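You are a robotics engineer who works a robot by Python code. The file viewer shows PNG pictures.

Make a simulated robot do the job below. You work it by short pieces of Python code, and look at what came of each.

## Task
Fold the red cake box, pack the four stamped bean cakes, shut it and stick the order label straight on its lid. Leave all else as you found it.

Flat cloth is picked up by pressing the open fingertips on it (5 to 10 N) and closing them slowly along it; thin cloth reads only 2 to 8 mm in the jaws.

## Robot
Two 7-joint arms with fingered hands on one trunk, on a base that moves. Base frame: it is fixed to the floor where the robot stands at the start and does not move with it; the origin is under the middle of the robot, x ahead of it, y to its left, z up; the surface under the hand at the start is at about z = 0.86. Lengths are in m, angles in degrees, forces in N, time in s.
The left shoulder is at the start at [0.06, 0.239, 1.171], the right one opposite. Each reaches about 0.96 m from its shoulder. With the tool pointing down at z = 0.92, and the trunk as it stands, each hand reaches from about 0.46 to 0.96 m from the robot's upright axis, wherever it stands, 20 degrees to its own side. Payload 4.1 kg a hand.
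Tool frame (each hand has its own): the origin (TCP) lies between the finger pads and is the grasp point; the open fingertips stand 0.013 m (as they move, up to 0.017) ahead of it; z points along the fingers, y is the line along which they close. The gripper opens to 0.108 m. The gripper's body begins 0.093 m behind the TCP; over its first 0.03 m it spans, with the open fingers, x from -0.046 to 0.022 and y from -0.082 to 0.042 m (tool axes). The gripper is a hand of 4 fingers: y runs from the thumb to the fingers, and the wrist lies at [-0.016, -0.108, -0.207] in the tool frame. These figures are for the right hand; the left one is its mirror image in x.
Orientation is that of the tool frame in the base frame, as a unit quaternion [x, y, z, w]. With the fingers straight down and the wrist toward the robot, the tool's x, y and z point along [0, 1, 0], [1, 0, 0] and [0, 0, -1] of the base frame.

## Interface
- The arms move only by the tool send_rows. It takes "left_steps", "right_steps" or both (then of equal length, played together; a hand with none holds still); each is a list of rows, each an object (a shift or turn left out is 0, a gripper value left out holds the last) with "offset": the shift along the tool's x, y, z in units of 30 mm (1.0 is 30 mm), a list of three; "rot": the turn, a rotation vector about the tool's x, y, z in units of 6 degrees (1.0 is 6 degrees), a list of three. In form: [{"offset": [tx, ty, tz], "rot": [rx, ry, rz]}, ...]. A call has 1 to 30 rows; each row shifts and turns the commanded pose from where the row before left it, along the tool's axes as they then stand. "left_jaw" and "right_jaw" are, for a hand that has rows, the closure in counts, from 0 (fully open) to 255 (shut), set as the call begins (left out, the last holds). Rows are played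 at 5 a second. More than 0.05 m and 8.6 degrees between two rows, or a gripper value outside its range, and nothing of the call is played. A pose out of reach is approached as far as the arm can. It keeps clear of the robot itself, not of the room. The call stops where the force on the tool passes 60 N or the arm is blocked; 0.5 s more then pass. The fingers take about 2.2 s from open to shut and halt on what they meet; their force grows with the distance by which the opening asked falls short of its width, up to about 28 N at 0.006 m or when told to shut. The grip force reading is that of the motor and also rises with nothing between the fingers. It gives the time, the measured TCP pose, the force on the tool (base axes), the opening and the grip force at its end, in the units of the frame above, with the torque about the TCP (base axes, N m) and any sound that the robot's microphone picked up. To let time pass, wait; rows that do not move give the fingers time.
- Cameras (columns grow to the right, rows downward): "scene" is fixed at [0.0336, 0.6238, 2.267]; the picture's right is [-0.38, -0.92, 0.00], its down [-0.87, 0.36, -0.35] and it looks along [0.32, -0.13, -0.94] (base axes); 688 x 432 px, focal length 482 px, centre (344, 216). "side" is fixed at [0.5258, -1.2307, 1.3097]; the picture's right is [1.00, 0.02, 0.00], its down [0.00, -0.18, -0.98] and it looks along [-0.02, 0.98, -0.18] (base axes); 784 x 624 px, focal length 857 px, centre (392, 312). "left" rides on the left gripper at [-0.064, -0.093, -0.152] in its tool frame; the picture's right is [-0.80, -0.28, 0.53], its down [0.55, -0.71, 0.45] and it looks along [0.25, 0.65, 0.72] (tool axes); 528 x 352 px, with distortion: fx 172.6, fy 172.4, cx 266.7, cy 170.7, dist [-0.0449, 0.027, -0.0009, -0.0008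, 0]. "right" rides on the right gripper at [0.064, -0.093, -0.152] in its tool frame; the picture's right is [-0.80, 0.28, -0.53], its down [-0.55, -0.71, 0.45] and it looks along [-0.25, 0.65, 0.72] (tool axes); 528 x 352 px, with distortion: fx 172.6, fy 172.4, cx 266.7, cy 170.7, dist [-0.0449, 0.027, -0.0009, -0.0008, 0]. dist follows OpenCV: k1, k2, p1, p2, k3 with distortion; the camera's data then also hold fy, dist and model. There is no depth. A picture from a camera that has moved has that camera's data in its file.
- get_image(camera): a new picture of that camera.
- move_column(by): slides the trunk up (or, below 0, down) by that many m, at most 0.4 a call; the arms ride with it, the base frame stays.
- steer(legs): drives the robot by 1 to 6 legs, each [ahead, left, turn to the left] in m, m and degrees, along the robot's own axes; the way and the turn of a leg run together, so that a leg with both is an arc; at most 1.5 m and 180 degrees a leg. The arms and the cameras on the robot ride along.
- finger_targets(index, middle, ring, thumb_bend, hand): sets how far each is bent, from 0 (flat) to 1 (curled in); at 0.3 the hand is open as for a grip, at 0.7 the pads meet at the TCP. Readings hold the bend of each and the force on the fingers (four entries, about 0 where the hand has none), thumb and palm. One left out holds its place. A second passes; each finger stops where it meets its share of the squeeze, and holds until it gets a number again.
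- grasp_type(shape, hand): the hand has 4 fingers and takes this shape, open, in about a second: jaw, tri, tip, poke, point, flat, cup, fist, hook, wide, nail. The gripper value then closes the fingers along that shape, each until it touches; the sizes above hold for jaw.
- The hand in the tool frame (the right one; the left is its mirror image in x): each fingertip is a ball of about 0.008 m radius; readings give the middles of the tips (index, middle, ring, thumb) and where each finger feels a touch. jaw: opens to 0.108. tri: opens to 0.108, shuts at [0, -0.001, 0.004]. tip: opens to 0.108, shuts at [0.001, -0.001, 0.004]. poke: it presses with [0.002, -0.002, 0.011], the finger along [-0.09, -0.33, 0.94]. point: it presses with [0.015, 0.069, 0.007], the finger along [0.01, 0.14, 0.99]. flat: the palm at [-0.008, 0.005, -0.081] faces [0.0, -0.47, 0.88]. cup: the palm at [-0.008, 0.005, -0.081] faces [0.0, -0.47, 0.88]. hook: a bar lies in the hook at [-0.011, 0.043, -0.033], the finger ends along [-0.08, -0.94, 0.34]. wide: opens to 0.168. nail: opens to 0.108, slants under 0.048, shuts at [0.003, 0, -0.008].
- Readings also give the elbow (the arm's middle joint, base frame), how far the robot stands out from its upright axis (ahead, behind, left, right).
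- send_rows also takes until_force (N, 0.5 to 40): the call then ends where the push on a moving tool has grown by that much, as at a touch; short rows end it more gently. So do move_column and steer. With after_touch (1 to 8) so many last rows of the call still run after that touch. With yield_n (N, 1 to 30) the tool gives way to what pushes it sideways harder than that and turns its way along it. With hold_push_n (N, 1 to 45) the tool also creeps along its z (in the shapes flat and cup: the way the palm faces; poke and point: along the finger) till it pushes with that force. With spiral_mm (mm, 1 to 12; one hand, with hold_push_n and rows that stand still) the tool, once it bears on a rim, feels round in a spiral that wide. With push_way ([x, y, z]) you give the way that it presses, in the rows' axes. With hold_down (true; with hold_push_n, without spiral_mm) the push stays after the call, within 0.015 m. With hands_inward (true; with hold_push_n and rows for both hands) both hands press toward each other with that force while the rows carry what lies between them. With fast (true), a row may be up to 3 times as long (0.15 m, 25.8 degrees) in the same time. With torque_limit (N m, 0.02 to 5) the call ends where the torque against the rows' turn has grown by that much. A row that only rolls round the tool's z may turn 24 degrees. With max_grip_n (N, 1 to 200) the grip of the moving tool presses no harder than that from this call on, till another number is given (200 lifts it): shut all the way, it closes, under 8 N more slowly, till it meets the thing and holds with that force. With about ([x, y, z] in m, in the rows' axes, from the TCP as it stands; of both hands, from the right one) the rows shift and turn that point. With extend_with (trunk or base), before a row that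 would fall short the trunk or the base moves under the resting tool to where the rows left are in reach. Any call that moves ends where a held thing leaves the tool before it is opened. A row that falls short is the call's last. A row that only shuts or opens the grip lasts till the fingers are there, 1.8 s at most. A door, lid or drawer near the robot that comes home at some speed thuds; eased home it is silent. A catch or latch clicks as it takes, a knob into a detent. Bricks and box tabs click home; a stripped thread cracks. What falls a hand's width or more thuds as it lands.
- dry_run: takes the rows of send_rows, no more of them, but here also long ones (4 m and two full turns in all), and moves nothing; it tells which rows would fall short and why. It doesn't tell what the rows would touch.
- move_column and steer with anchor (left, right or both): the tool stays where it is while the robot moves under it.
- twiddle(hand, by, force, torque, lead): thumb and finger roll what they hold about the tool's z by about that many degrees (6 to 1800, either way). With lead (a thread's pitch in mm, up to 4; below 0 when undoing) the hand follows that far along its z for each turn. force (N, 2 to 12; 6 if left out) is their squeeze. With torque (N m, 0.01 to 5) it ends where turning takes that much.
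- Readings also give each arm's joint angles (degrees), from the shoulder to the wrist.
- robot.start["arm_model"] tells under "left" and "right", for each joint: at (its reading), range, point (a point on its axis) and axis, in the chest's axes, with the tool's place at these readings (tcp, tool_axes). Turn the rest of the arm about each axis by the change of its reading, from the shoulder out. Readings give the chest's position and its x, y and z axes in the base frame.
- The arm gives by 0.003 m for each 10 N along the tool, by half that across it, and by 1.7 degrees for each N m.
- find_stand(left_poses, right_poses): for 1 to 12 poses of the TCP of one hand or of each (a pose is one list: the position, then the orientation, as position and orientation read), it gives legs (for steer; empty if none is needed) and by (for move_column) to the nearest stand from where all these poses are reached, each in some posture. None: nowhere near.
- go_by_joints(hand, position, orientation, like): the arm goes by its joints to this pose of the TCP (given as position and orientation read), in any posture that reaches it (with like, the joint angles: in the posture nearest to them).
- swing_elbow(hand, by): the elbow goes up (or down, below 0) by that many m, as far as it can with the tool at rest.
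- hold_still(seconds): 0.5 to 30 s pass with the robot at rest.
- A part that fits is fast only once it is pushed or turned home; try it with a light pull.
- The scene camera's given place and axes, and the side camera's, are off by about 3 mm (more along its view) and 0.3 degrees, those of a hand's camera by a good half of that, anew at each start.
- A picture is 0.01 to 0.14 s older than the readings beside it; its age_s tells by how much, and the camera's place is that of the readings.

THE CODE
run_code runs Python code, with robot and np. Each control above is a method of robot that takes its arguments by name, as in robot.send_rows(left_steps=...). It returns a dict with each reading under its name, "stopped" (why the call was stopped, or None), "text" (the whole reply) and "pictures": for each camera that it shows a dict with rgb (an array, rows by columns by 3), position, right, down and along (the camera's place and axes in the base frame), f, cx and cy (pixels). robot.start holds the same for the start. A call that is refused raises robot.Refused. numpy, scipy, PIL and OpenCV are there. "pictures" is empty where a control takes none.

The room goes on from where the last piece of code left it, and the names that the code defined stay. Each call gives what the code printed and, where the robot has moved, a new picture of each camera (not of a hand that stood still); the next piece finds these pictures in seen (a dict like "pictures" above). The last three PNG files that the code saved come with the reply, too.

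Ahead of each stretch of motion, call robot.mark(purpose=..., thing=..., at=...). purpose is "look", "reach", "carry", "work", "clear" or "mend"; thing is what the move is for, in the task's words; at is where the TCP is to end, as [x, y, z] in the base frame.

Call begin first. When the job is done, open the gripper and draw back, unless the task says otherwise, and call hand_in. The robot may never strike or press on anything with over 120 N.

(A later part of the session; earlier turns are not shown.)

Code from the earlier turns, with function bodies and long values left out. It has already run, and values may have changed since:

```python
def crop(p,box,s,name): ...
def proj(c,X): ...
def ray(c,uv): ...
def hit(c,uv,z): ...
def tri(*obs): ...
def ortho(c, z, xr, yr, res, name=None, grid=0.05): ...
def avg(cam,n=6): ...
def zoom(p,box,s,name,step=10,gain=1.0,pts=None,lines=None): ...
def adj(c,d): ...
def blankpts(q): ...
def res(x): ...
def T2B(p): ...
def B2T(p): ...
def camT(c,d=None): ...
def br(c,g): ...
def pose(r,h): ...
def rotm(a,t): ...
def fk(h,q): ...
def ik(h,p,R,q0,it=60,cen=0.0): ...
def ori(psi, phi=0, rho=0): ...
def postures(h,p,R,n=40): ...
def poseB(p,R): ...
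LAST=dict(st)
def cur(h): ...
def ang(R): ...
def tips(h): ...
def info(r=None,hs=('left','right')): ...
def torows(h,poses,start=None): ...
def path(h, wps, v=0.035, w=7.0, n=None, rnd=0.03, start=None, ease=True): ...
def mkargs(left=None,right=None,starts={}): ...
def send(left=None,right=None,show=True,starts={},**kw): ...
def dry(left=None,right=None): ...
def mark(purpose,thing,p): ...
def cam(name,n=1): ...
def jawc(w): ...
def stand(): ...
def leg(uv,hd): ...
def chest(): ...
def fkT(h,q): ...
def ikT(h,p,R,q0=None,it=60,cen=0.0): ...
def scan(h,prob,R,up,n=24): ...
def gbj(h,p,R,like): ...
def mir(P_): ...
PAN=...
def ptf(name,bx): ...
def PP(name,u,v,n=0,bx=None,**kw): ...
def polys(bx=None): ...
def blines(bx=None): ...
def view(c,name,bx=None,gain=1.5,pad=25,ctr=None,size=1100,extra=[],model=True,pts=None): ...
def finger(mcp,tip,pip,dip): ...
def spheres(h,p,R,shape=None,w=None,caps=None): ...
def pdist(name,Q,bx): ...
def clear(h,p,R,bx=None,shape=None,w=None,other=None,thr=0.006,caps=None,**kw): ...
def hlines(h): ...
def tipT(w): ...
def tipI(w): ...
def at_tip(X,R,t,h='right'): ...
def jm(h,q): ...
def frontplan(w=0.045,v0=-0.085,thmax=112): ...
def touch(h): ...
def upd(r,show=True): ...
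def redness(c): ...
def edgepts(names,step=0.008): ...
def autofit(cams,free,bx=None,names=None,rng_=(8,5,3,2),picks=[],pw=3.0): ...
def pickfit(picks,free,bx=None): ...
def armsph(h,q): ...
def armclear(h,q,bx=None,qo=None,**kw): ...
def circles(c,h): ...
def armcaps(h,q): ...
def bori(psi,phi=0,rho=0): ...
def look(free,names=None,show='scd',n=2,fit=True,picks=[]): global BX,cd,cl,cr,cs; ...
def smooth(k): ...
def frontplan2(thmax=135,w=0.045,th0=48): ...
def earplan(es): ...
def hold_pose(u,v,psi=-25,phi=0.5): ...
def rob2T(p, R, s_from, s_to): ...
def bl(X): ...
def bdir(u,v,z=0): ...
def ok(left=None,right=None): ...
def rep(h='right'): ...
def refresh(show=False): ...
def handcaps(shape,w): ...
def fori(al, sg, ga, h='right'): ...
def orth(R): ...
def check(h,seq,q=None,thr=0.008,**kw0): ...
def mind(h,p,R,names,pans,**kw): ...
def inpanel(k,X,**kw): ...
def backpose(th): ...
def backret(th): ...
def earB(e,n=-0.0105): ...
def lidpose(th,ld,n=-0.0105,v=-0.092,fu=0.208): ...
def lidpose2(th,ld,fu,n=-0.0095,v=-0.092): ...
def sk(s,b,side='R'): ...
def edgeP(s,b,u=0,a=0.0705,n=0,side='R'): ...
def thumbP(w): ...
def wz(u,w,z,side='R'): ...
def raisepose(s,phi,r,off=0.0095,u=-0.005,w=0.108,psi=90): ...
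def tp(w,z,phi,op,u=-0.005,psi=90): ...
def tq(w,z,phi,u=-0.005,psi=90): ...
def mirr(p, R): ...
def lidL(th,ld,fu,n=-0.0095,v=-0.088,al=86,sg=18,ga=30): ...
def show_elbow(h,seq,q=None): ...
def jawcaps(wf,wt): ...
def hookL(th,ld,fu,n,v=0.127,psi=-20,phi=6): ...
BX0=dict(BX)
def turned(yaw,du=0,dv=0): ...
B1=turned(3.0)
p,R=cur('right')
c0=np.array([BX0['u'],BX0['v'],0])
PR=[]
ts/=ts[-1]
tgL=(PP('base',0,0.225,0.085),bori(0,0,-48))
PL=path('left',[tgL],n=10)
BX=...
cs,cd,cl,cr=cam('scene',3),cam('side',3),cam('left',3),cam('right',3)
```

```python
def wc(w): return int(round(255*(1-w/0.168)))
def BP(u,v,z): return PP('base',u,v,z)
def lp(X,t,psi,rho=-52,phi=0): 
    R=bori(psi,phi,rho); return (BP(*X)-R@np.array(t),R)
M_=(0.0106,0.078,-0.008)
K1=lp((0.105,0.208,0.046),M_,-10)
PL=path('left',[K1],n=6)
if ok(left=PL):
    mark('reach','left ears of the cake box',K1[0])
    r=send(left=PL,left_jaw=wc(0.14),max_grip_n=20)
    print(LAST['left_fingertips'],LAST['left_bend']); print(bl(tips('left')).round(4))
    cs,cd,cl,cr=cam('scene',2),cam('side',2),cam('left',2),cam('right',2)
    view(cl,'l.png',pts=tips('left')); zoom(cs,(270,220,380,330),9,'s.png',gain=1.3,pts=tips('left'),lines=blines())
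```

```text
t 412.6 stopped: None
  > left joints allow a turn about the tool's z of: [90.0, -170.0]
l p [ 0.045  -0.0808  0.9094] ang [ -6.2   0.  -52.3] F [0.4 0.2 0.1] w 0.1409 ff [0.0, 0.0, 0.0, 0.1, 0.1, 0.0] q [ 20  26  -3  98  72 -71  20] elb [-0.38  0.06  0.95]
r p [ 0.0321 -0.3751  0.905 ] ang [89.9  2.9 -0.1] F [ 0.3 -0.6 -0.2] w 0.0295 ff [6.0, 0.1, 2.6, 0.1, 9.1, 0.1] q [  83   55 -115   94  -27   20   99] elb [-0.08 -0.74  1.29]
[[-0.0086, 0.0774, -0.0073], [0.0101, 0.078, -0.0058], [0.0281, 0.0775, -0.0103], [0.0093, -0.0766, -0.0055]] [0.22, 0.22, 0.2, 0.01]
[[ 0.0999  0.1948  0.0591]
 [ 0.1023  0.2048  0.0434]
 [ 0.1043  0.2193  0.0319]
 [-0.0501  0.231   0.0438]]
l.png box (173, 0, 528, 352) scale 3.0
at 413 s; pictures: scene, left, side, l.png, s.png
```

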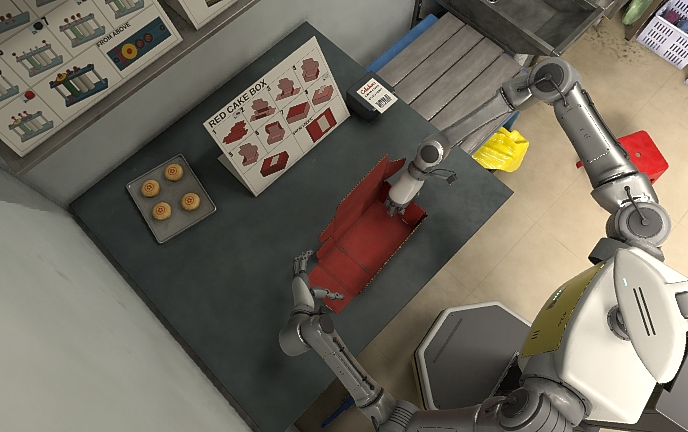

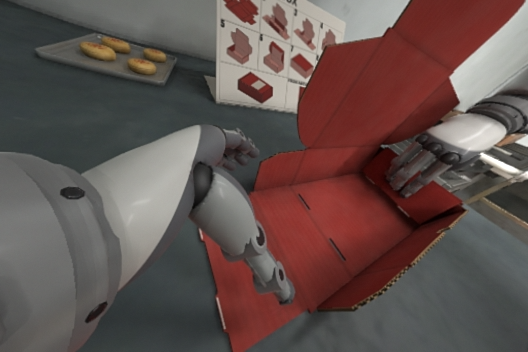

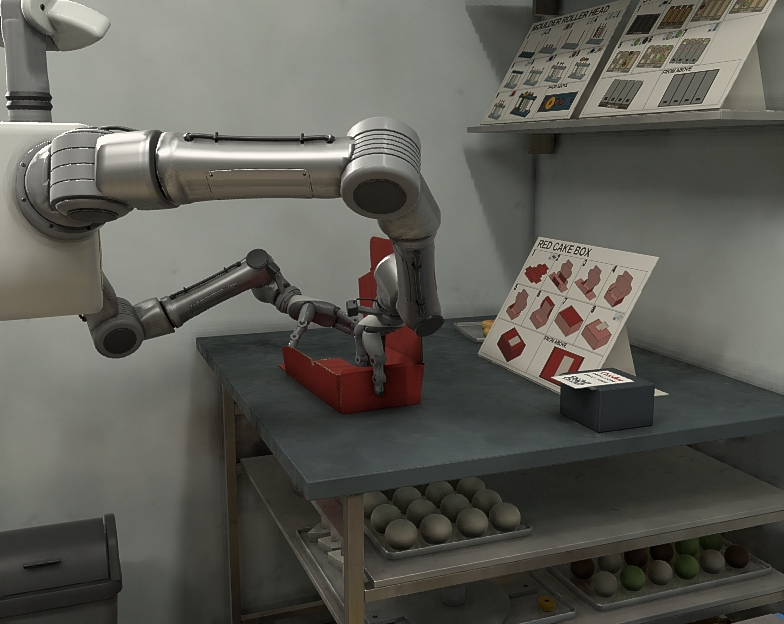

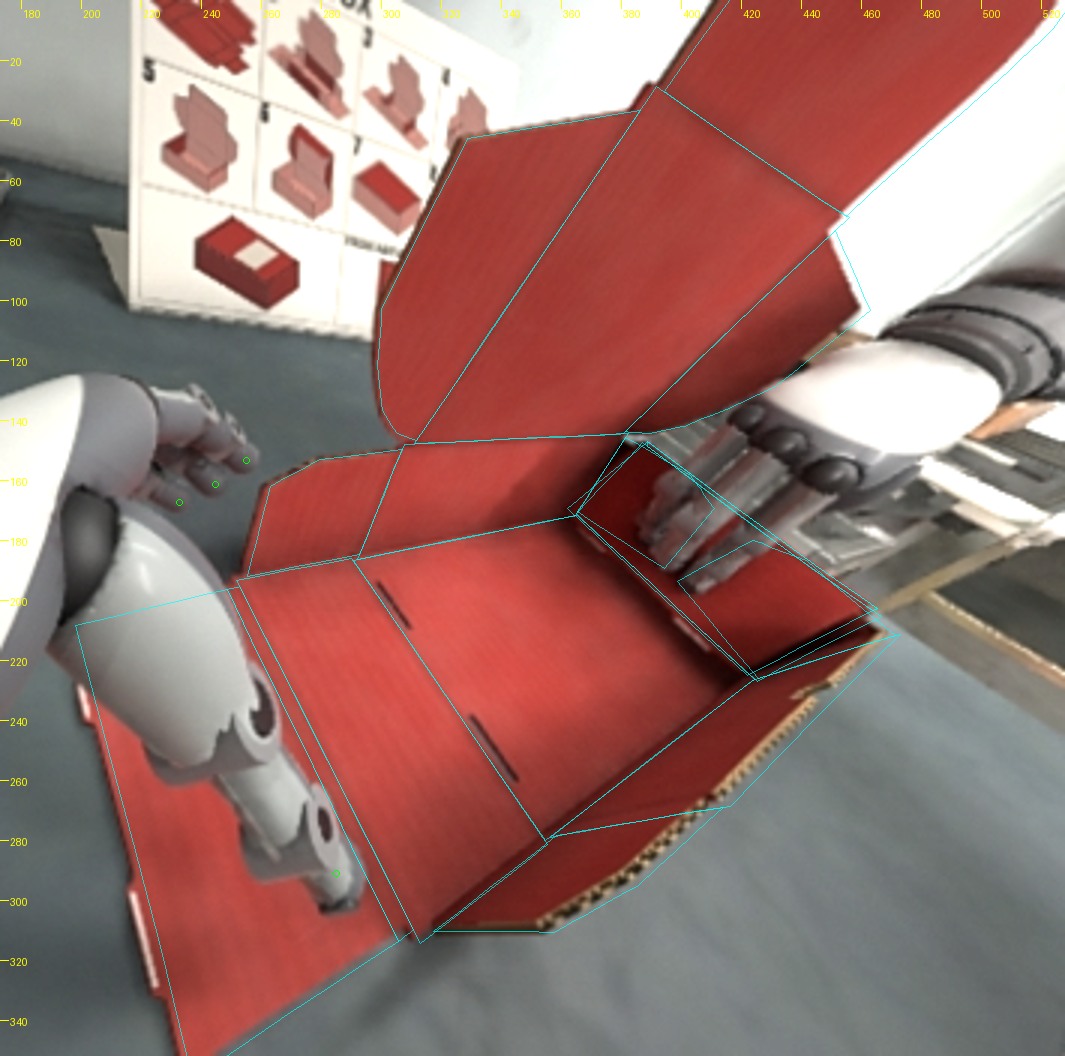

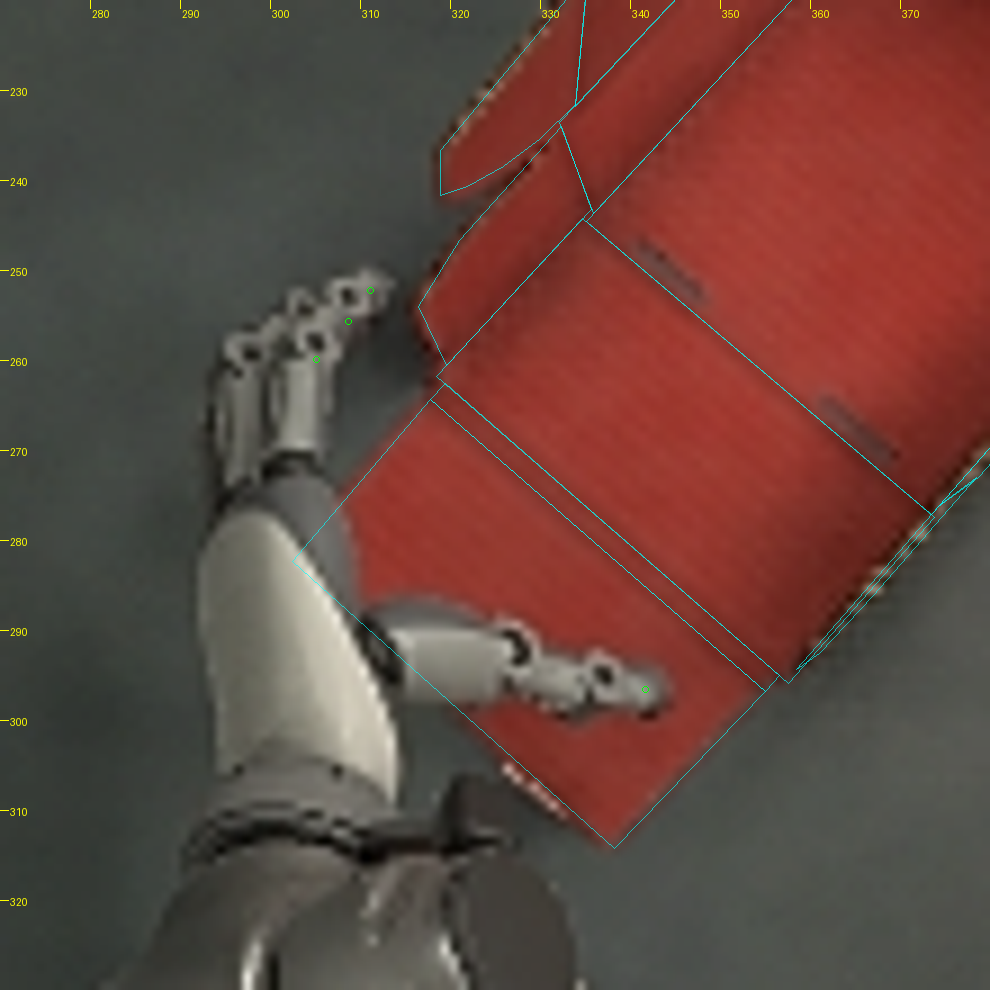

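```python
M_=LAST['left_fingertips'][1]; TL_=LAST['left_fingertips'][3]
K2=lp((0.102,0.174,0.040),M_,-12); K3=lp((0.046,0.168,0.040),M_,-14); K4=lp((0.046,0.166,0.040),M_,0)
for K in(K2,K3,K4): print(bl(K[0]+K[1]@TL_).round(4))
PL=path('left',[K2,K3,K4],v=0.012,w=4,rnd=0.01); print(len(PL))
if ok(left=PL):
    mark('work','left ears of the cake box',K4[0])
    r=send(left=PL,until_force=4)
    if r['stopped'] is None:
        R5=bori(6,0,-52); K5=(BP(0.0,0.150,0.046),R5)
        r=send(left=path('left',[K5],n=6,ease=False),left_jaw=wc(0.07))
    print(LAST['left_fingertips'],LAST['left_bend']); print(bl(tips('left')).round(4))
    BX.update(eBL=58,eFL=55)
    cs,cd,cl,cr=cam('scene',2),cam('side',2),cam('left',2),cam('right',2)
    view(cl,'l.png',pts=tips('left')); zoom(cs,(280,200,390,320),9,'s.png',gain=1.3,pts=tips('left'),lines=blines())
```

```text
[-0.0494  0.2054  0.0404]
[-0.1042  0.2047  0.0404]
[-0.1086  0.1653  0.0404]
12
t 417.1 stopped: stopped in row 12 (left hand): the force on the tool changed by as much as was asked; the commanded pose now lies on the row's line, as far along as the tool got
  > left joints allow a turn about the tool's z of: [190.0, -140.0]
  > stopped in row 12 (left hand): the force on the tool changed by as much as was asked; the commanded pose now lies on the row's line, as far along as the tool got
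l p [-0.0057 -0.1265  0.9053] ang [ -1.1  -0.5 -51.8] F [1.4 0.1 0. ] w 0.1402 ff [1.0, 0.0, 0.0, 0.0, 0.0, 0.1] q [ 11  22  -6 113  61 -69  30] elb [-0.44  0.04  0.92]
r p [ 0.0317 -0.3757  0.9046] ang [91.   2.9 -0. ] F [-0.2  0.4  0. ] w 0.0267 ff [4.1, 0.0, 4.7, 0.0, 9.2, 0.0] q [  82   55 -115   94  -27   21   98] elb [-0.09 -0.74  1.29]
[[-0.0092, 0.0776, -0.0056], [0.0101, 0.078, -0.0058], [0.0281, 0.0775, -0.0103], [0.0091, -0.0782, -0.0061]] [0.23, 0.22, 0.2, 0.0]
[[ 0.0472  0.1571  0.054 ]
 [ 0.0486  0.1691  0.0389]
 [ 0.0494  0.1838  0.0276]
 [-0.1069  0.183   0.0407]]
l.png box (136, 0, 524, 319) scale 3.0
at 417 s; pictures: scene, left, side, l.png, s.png
```

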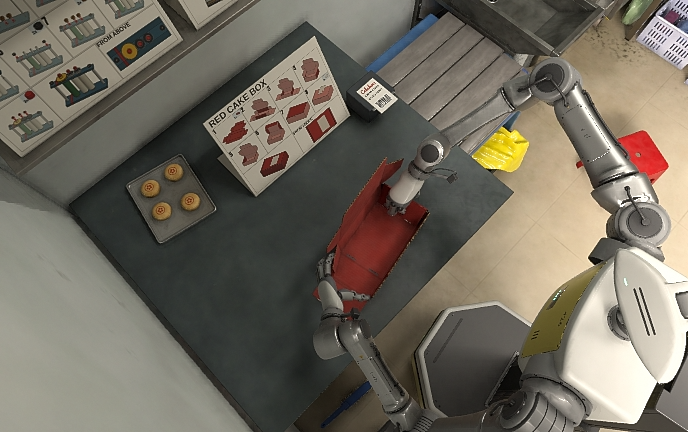

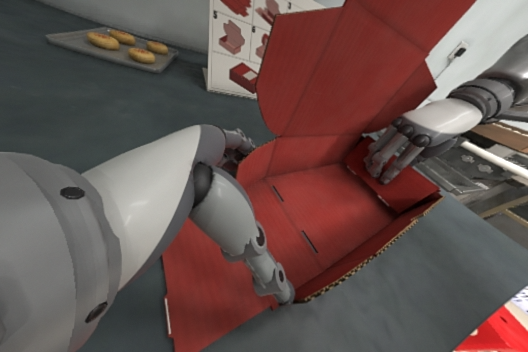

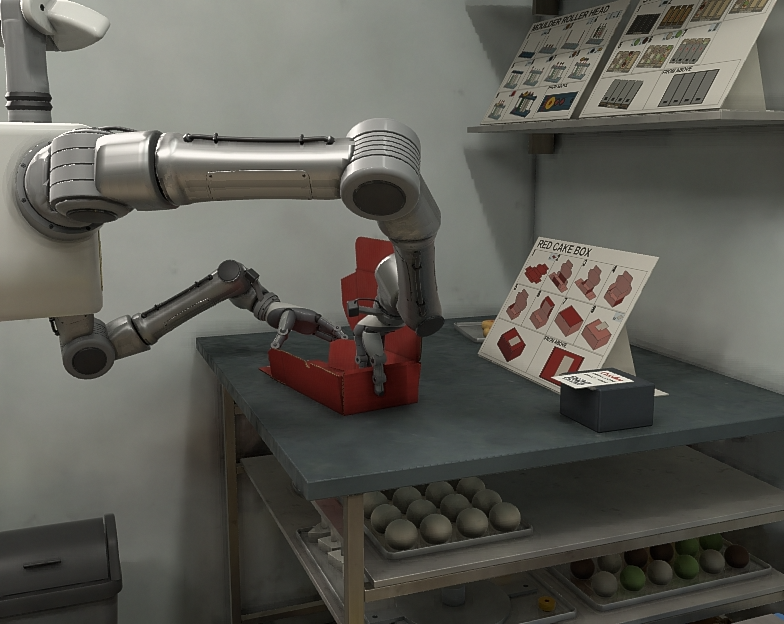

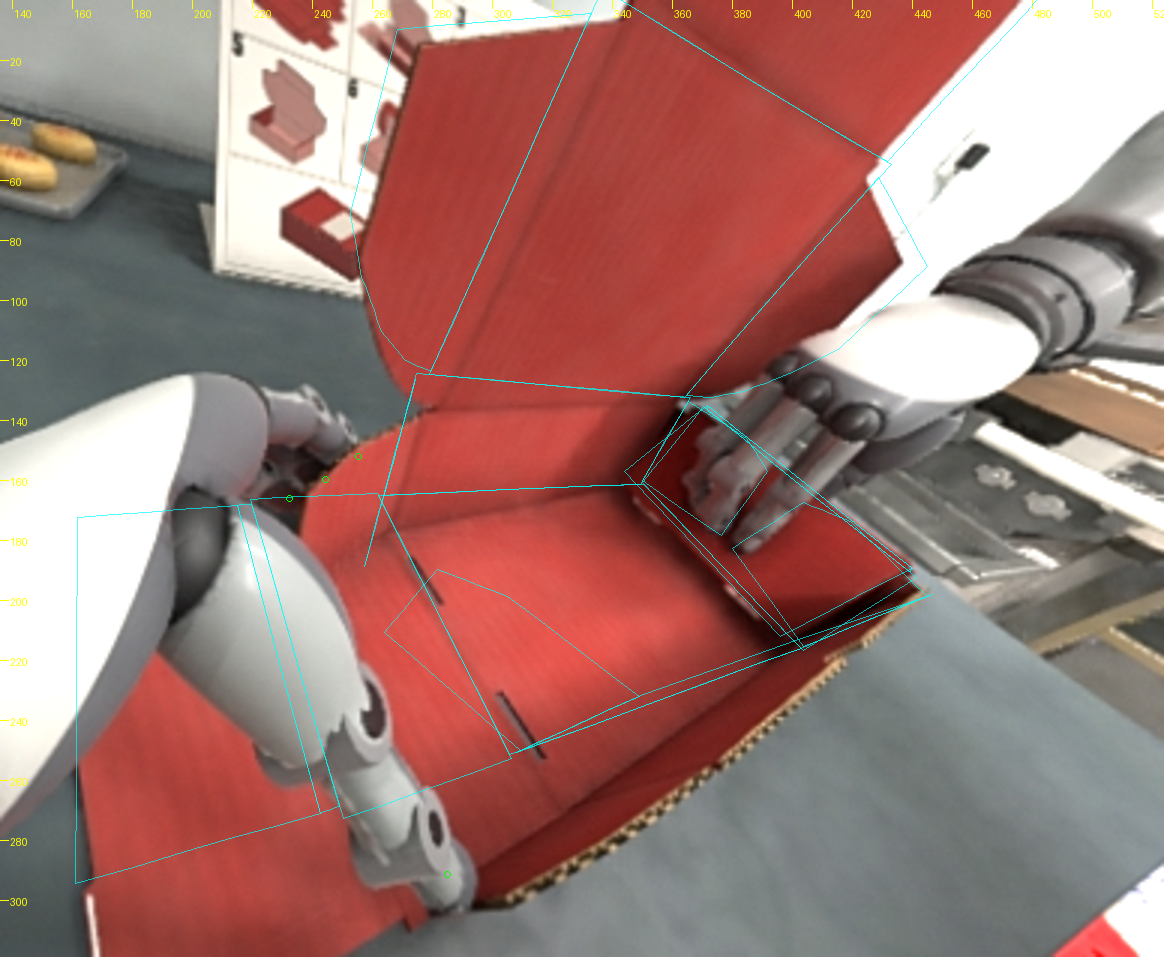

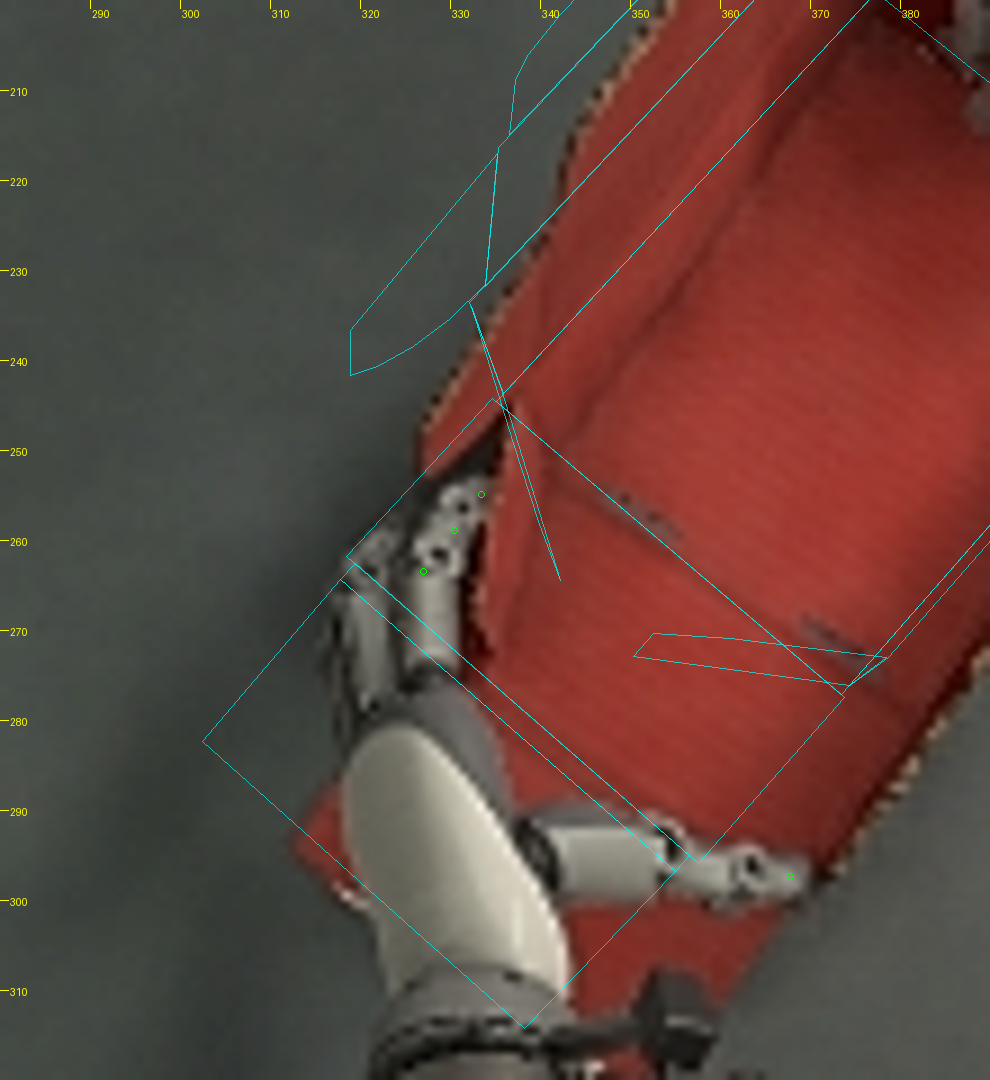

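```python
BX.update(u=0.022,v=-0.291,yaw=11.5,eBL=12,eFL=0,front=83)
cs,cd,cl,cr=cam('scene',3),cam('side',3),cam('left',3),cam('right',3)
for cams in ([cs,cd],[cl],[cs,cd,cl,cr]):
    b=autofit(cams,['u','v','yaw','front','back','lid','eBL','eFL'],names=[k for k in PAN if k not in('tR','iR','eFR','eBR')])
BX=b
rep('left'); rep('right'); print(bl(tips('left')).round(4))
view(cl,'l.png',pts=tips('left')); view(cs,'s.png',pts=tips('left')); zoom(cr,(165,150,295,270),8,'r.png',step=10,gain=1.8)
```

```text
{'u': 0.0193, 'v': -0.2922, 'yaw': 11.0, 'front': 86.0, 'back': 79.2, 'lid': 14.7, 'eBL': 20.6, 'eFL': 0.9} n 440 med 0.46
{'u': 0.0233, 'v': -0.2889, 'yaw': 11.2, 'front': 83.2, 'back': 83.8, 'lid': 9.6, 'eBL': 22.3, 'eFL': 1.8} n 83 med 0.27
{'u': 0.0189, 'v': -0.2899, 'yaw': 11.1, 'front': 86.7, 'back': 78.7, 'lid': 15.3, 'eBL': 20.0, 'eFL': 2.0} n 615 med 0.44
l tips [[0.0829, 0.1468, 0.054], [-0.0667, 0.1922, 0.0407]] touch [[0.076, 0.1459, 0.0549], None, None, None]
r tips [[-0.0126, -0.086, 0.0397], [-0.0072, -0.1281, 0.0368]] touch [[-0.0128, -0.0916, 0.0366], None, [0.0246, -0.0917, 0.0369], [-0.0068, -0.1214, 0.0373]]
[[ 0.0829  0.1468  0.054 ]
 [ 0.0859  0.1585  0.0389]
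 [ 0.0885  0.173   0.0276]
 [-0.0667  0.1922  0.0407]]
l.png box (128, 0, 526, 352) scale 3.0
s.png box (288, 132, 454, 348) scale 5.0
at 417 s; pictures: l.png, s.png, r.png
```

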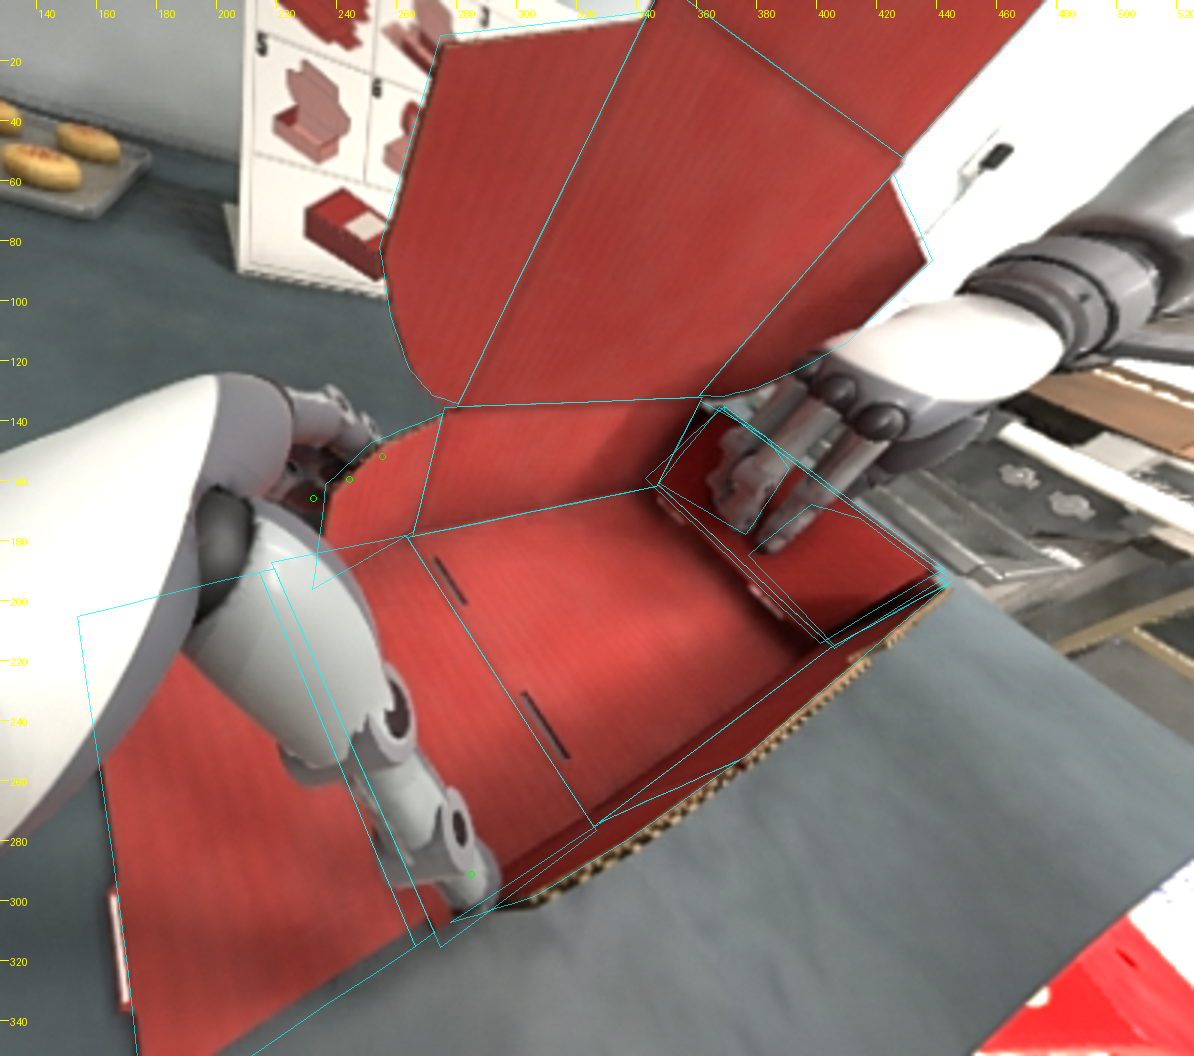

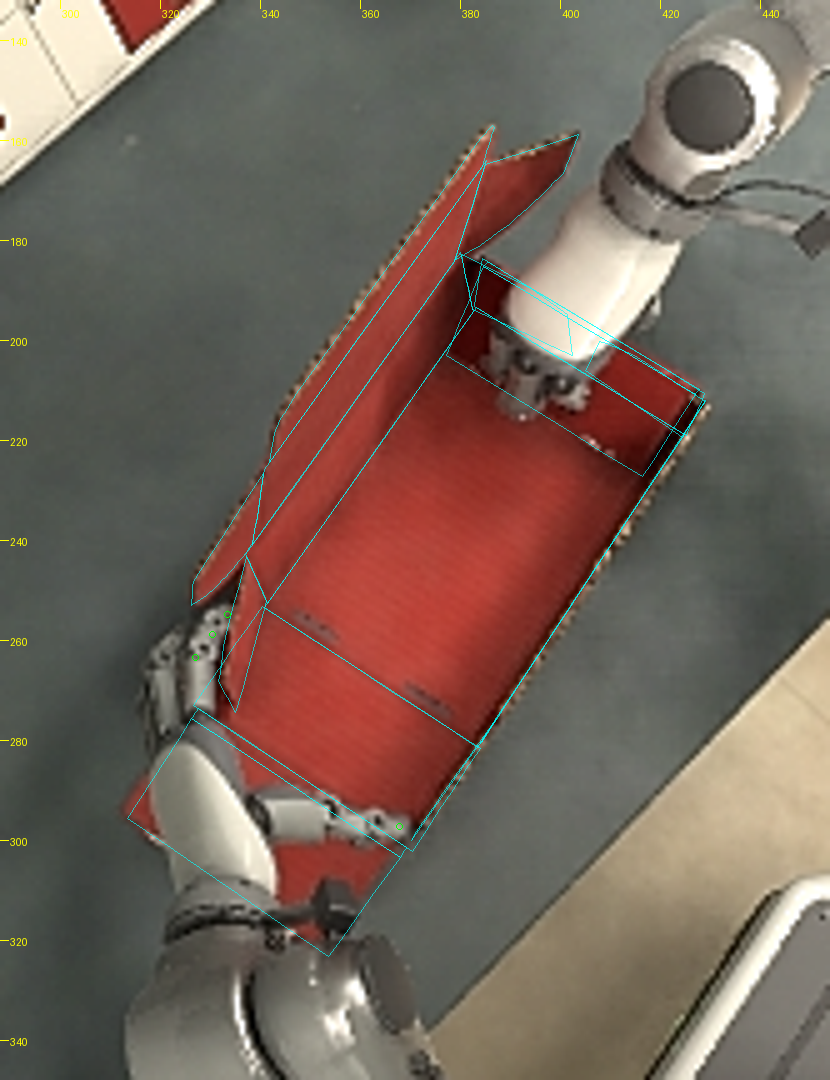

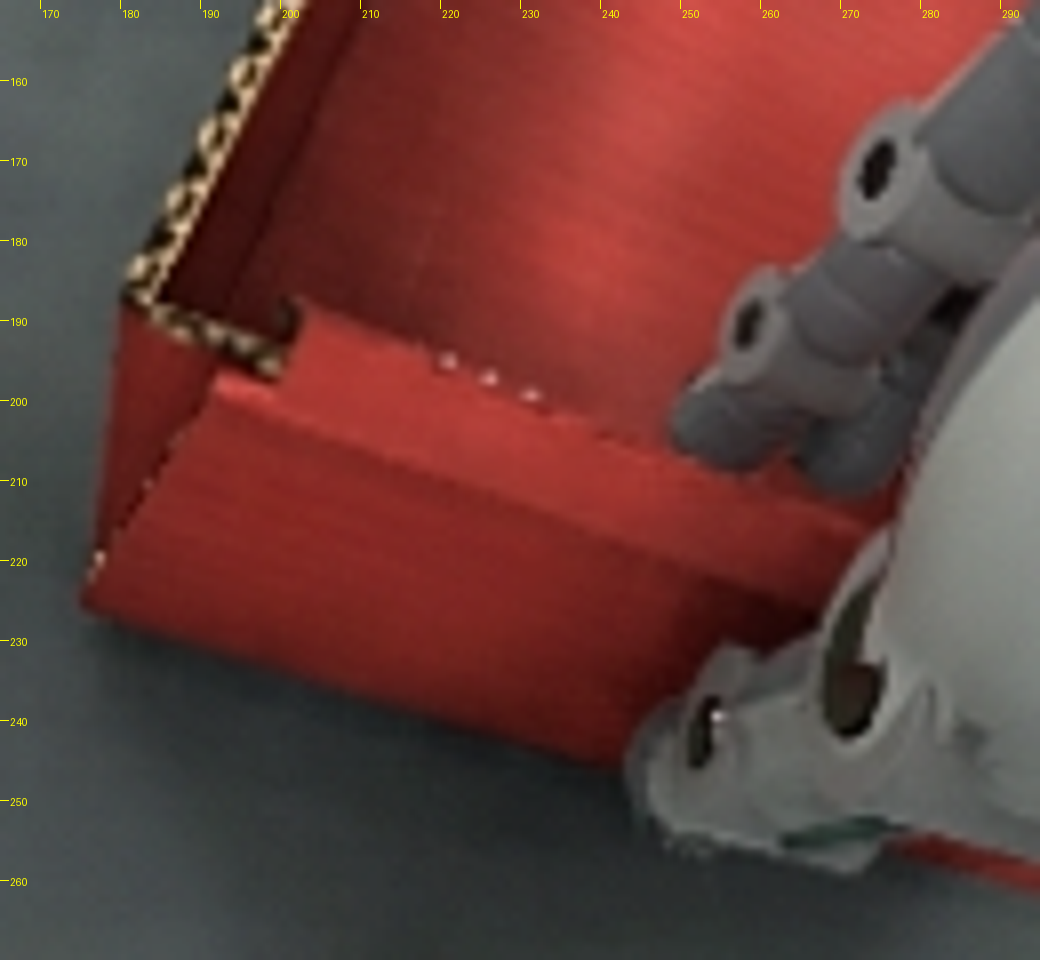

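```python
BX.update(u=0.0205,v=-0.2900,yaw=11.1,front=82,back=81,lid=13,eFL=0,tR=58,iR=92)
I_=(-0.0086,0.0774,-0.0073)
def earI(e,d=0.054,n=0.0085,z=0.052): 
    e=np.radians(e); return (0.085-d*np.sin(e)+n*np.cos(e),0.1155+d*np.cos(e)+n*np.sin(e),z)
W=[lp((0.082,0.168,0.052),I_,-12),lp(earI(22),I_,-12),lp(earI(36),I_,-12.5),lp(earI(50),I_,-14.5),lp(earI(61),I_,-17)]
for K in W: print(bl(K[0]+K[1]@TL_).round(4))
PL=path('left',W,v=0.008,w=4,rnd=0.006); print(len(PL))
p,R=cur('right'); PR=[(p+[0,0,-0.0015],R),(p+[0,0,-0.003],R)]
if ok(left=PL,right=PR):
    mark('work','left ears of the cake box',W[-1][0])
    r=send(left=PL,right=PR)
    BX.update(eBL=58)
    cs,cd,cl,cr=cam('scene',2),cam('side',2),cam('left',2),cam('right',2)
    b=autofit([cs,cd,cl,cr],['u','v','yaw','eBL'],names=[k for k in PAN if k not in('tR','iR','eFR','eBR')]); BX=b
    print(bl(tips('left')).round(4)); rep()
    view(cl,'l.png',pts=tips('left')); view(cs,'s.png',pts=tips('left'))
```

```text
[-0.0666  0.2094  0.0368]
[-0.076   0.2102  0.0368]
[-0.0881  0.2069  0.0368]
[-0.0976  0.2046  0.0368]
[-0.1026  0.2033  0.0368]
9
t 419.4 stopped: None
  > left joints allow a turn about the tool's z of: [190.0, -140.0]
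  > right joints allow a turn about the tool's z of: [160.0, -360.0]
l p [-0.0439 -0.1268  0.9036] ang [ -5.8  -0.1 -51.8] F [0.4 0.8 0.6] w 0.1415 ff [1.0, 0.1, 0.0, 0.1, 0.0, 0.0] q [  8  24  -6 117  66 -70  27] elb [-0.47  0.05  0.92]
r p [ 0.0319 -0.3758  0.9046] ang [90.9  2.9 -0.2] F [-0.2 -1.1  5. ] w 0.0265 ff [4.3, 0.1, 5.5, 0.0, 10.0, 0.1] q [  82   55 -115   94  -28   20   98] elb [-0.09 -0.74  1.29]
{'u': 0.0223, 'v': -0.2896, 'yaw': 10.9, 'eBL': 56.6} n 655 med 0.91
[[ 0.0384  0.1501  0.0531]
 [ 0.0437  0.1602  0.0376]
 [ 0.0474  0.1744  0.0262]
 [-0.1059  0.2051  0.0387]]
r tips [[-0.0154, -0.0858, 0.0396], [-0.01, -0.1279, 0.0368]] touch [[-0.0161, -0.0911, 0.0358], None, [0.0226, -0.0914, 0.0376], [-0.01, -0.1211, 0.0382]]
l.png box (123, 0, 463, 333) scale 3.0
s.png box (287, 131, 455, 347) scale 5.0
at 419 s; pictures: scene, left, side, l.png, s.png
```

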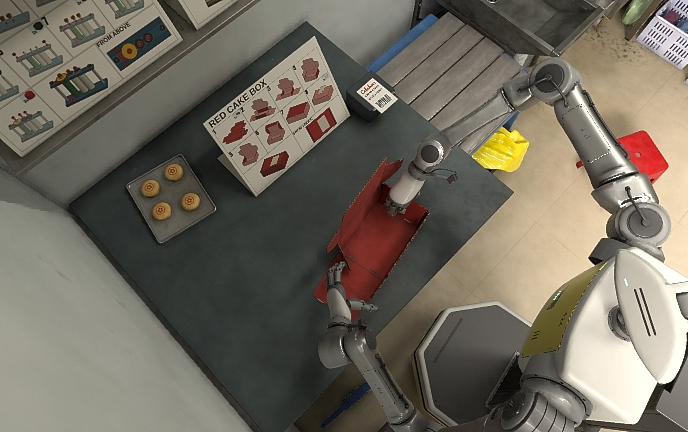

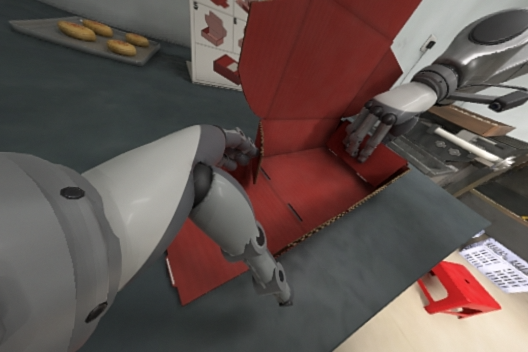

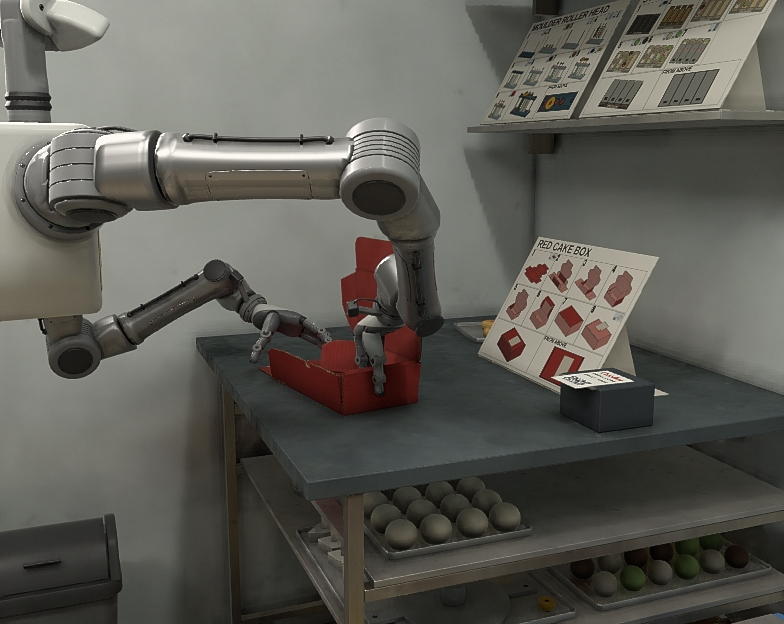

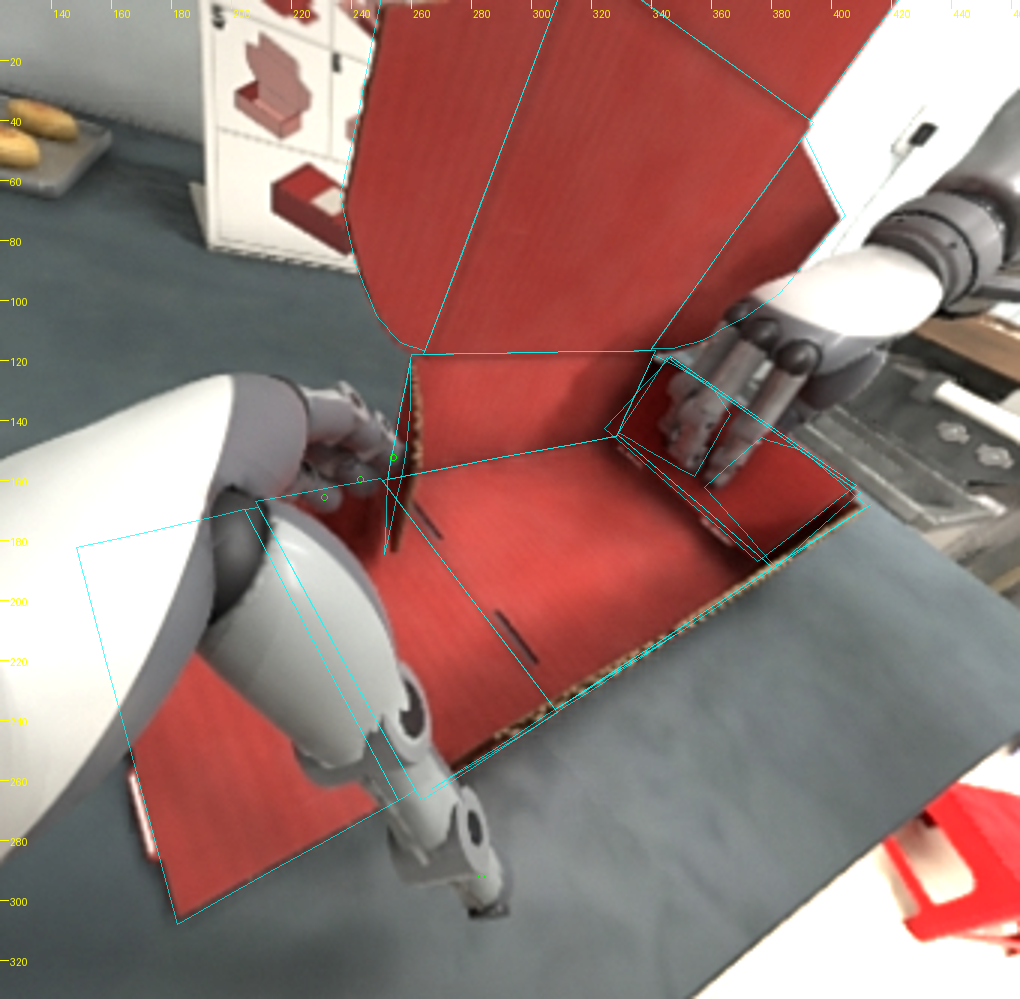

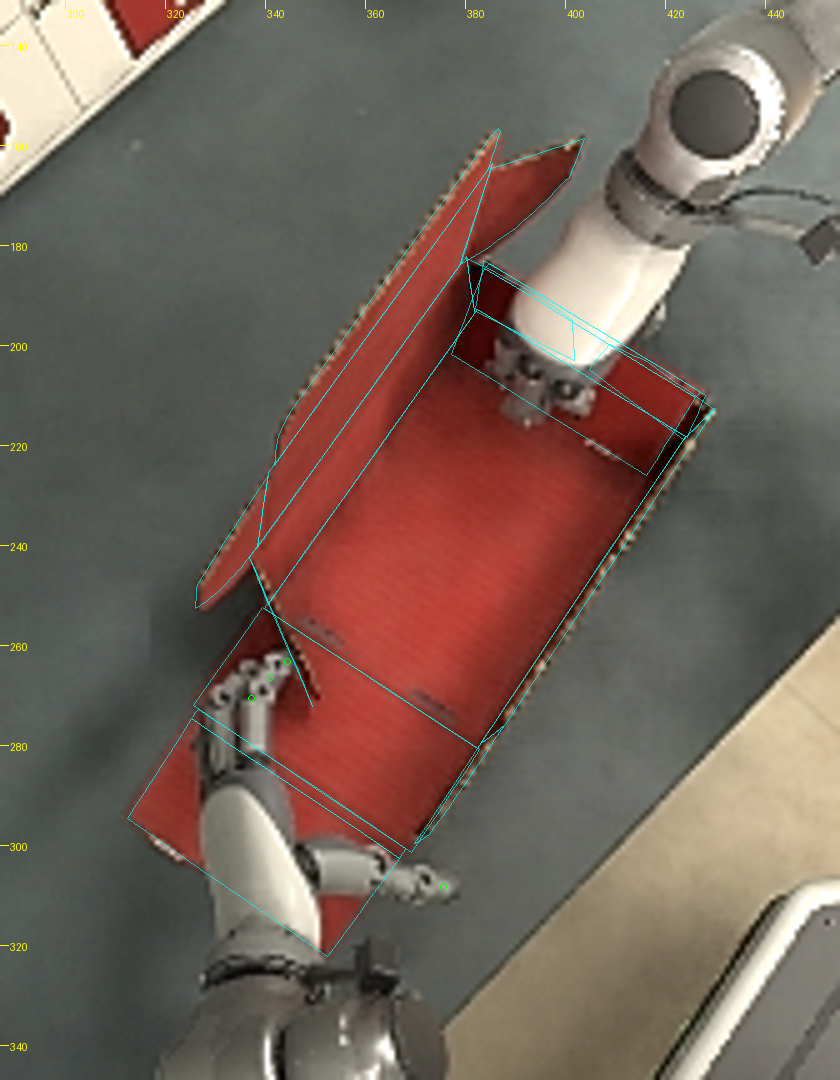

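```python
K4=lp((0.041,0.150,0.053),I_,-4.5); print(bl(K4[0]+K4[1]@TL_).round(4))
K5=(BP(0.0,0.152,0.047),bori(5,0,-52))
P1=path('left',[K4],n=3,ease=False); P2=path('left',[K5],n=5,ease=False,start=K4)
if ok(left=P1+P2):
    mark('work','left ears of the cake box',K5[0])
    r=send(left=P1,show=False)
    r=send(left=path('left',[K5],n=5,ease=False),left_jaw=wc(0.07))
    print(LAST['left_fingertips'],LAST['left_bend'])
    BX.update(eBL=60,eFL=60)
    cs,cd,cl,cr=cam('scene',2),cam('side',2),cam('left',2),cam('right',2)
    b=autofit([cs,cd,cl,cr],['u','v','yaw'],names=[k for k in PAN if k not in('tR','iR','eFR','eBR','eFL','eBL')]); BX=b
    print(bl(tips('left')).round(4)); rep('left')
    view(cl,'l.png',pts=tips('left')); view(cs,'s.png',pts=tips('left'))
```

```text
[-0.1118  0.1717  0.0378]
t 422.6 stopped: None
  > left joints allow a turn about the tool's z of: [220.0, -70.0]
l p [-0.0063 -0.1413  0.9084] ang [ 15.5   0.2 -51.9] F [0.  1.4 0.8] w 0.1128 ff [1.0, 0.1, 0.1, 0.1, 1.3, 0.0] q [  5  13  -9 121  36 -65  45] elb [-0.47 -0.02  0.89]
r p [ 0.0322 -0.3763  0.9043] ang [90.5  2.8 -0.1] F [ 0.6 -1.5  5.8] w 0.0261 ff [5.3, 0.1, 3.3, 0.0, 9.4, 0.0] q [  82   55 -115   94  -27   20   99] elb [-0.09 -0.74  1.29]
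[[-0.0079, 0.0517, 0.005], [0.0105, 0.0494, 0.0037], [0.0274, 0.0487, 0.0001], [0.0089, -0.0727, -0.004]] [0.36, 0.39, 0.4, 0.05]
{'u': 0.0257, 'v': -0.2898, 'yaw': 9.3} n 577 med 0.79
[[ 0.0447  0.1487  0.0501]
 [ 0.0411  0.1608  0.0364]
 [ 0.0389  0.1739  0.0253]
 [-0.0808  0.1521  0.0421]]
l tips [[0.0447, 0.1487, 0.0501], [-0.0808, 0.1521, 0.0421]] touch [[0.0414, 0.1428, 0.0515], None, None, [-0.066, 0.1704, 0.0626]]
l.png box (100, 0, 528, 330) scale 2.5
s.png box (284, 130, 454, 345) scale 5.0
at 423 s; pictures: scene, left, side, l.png, s.png
```

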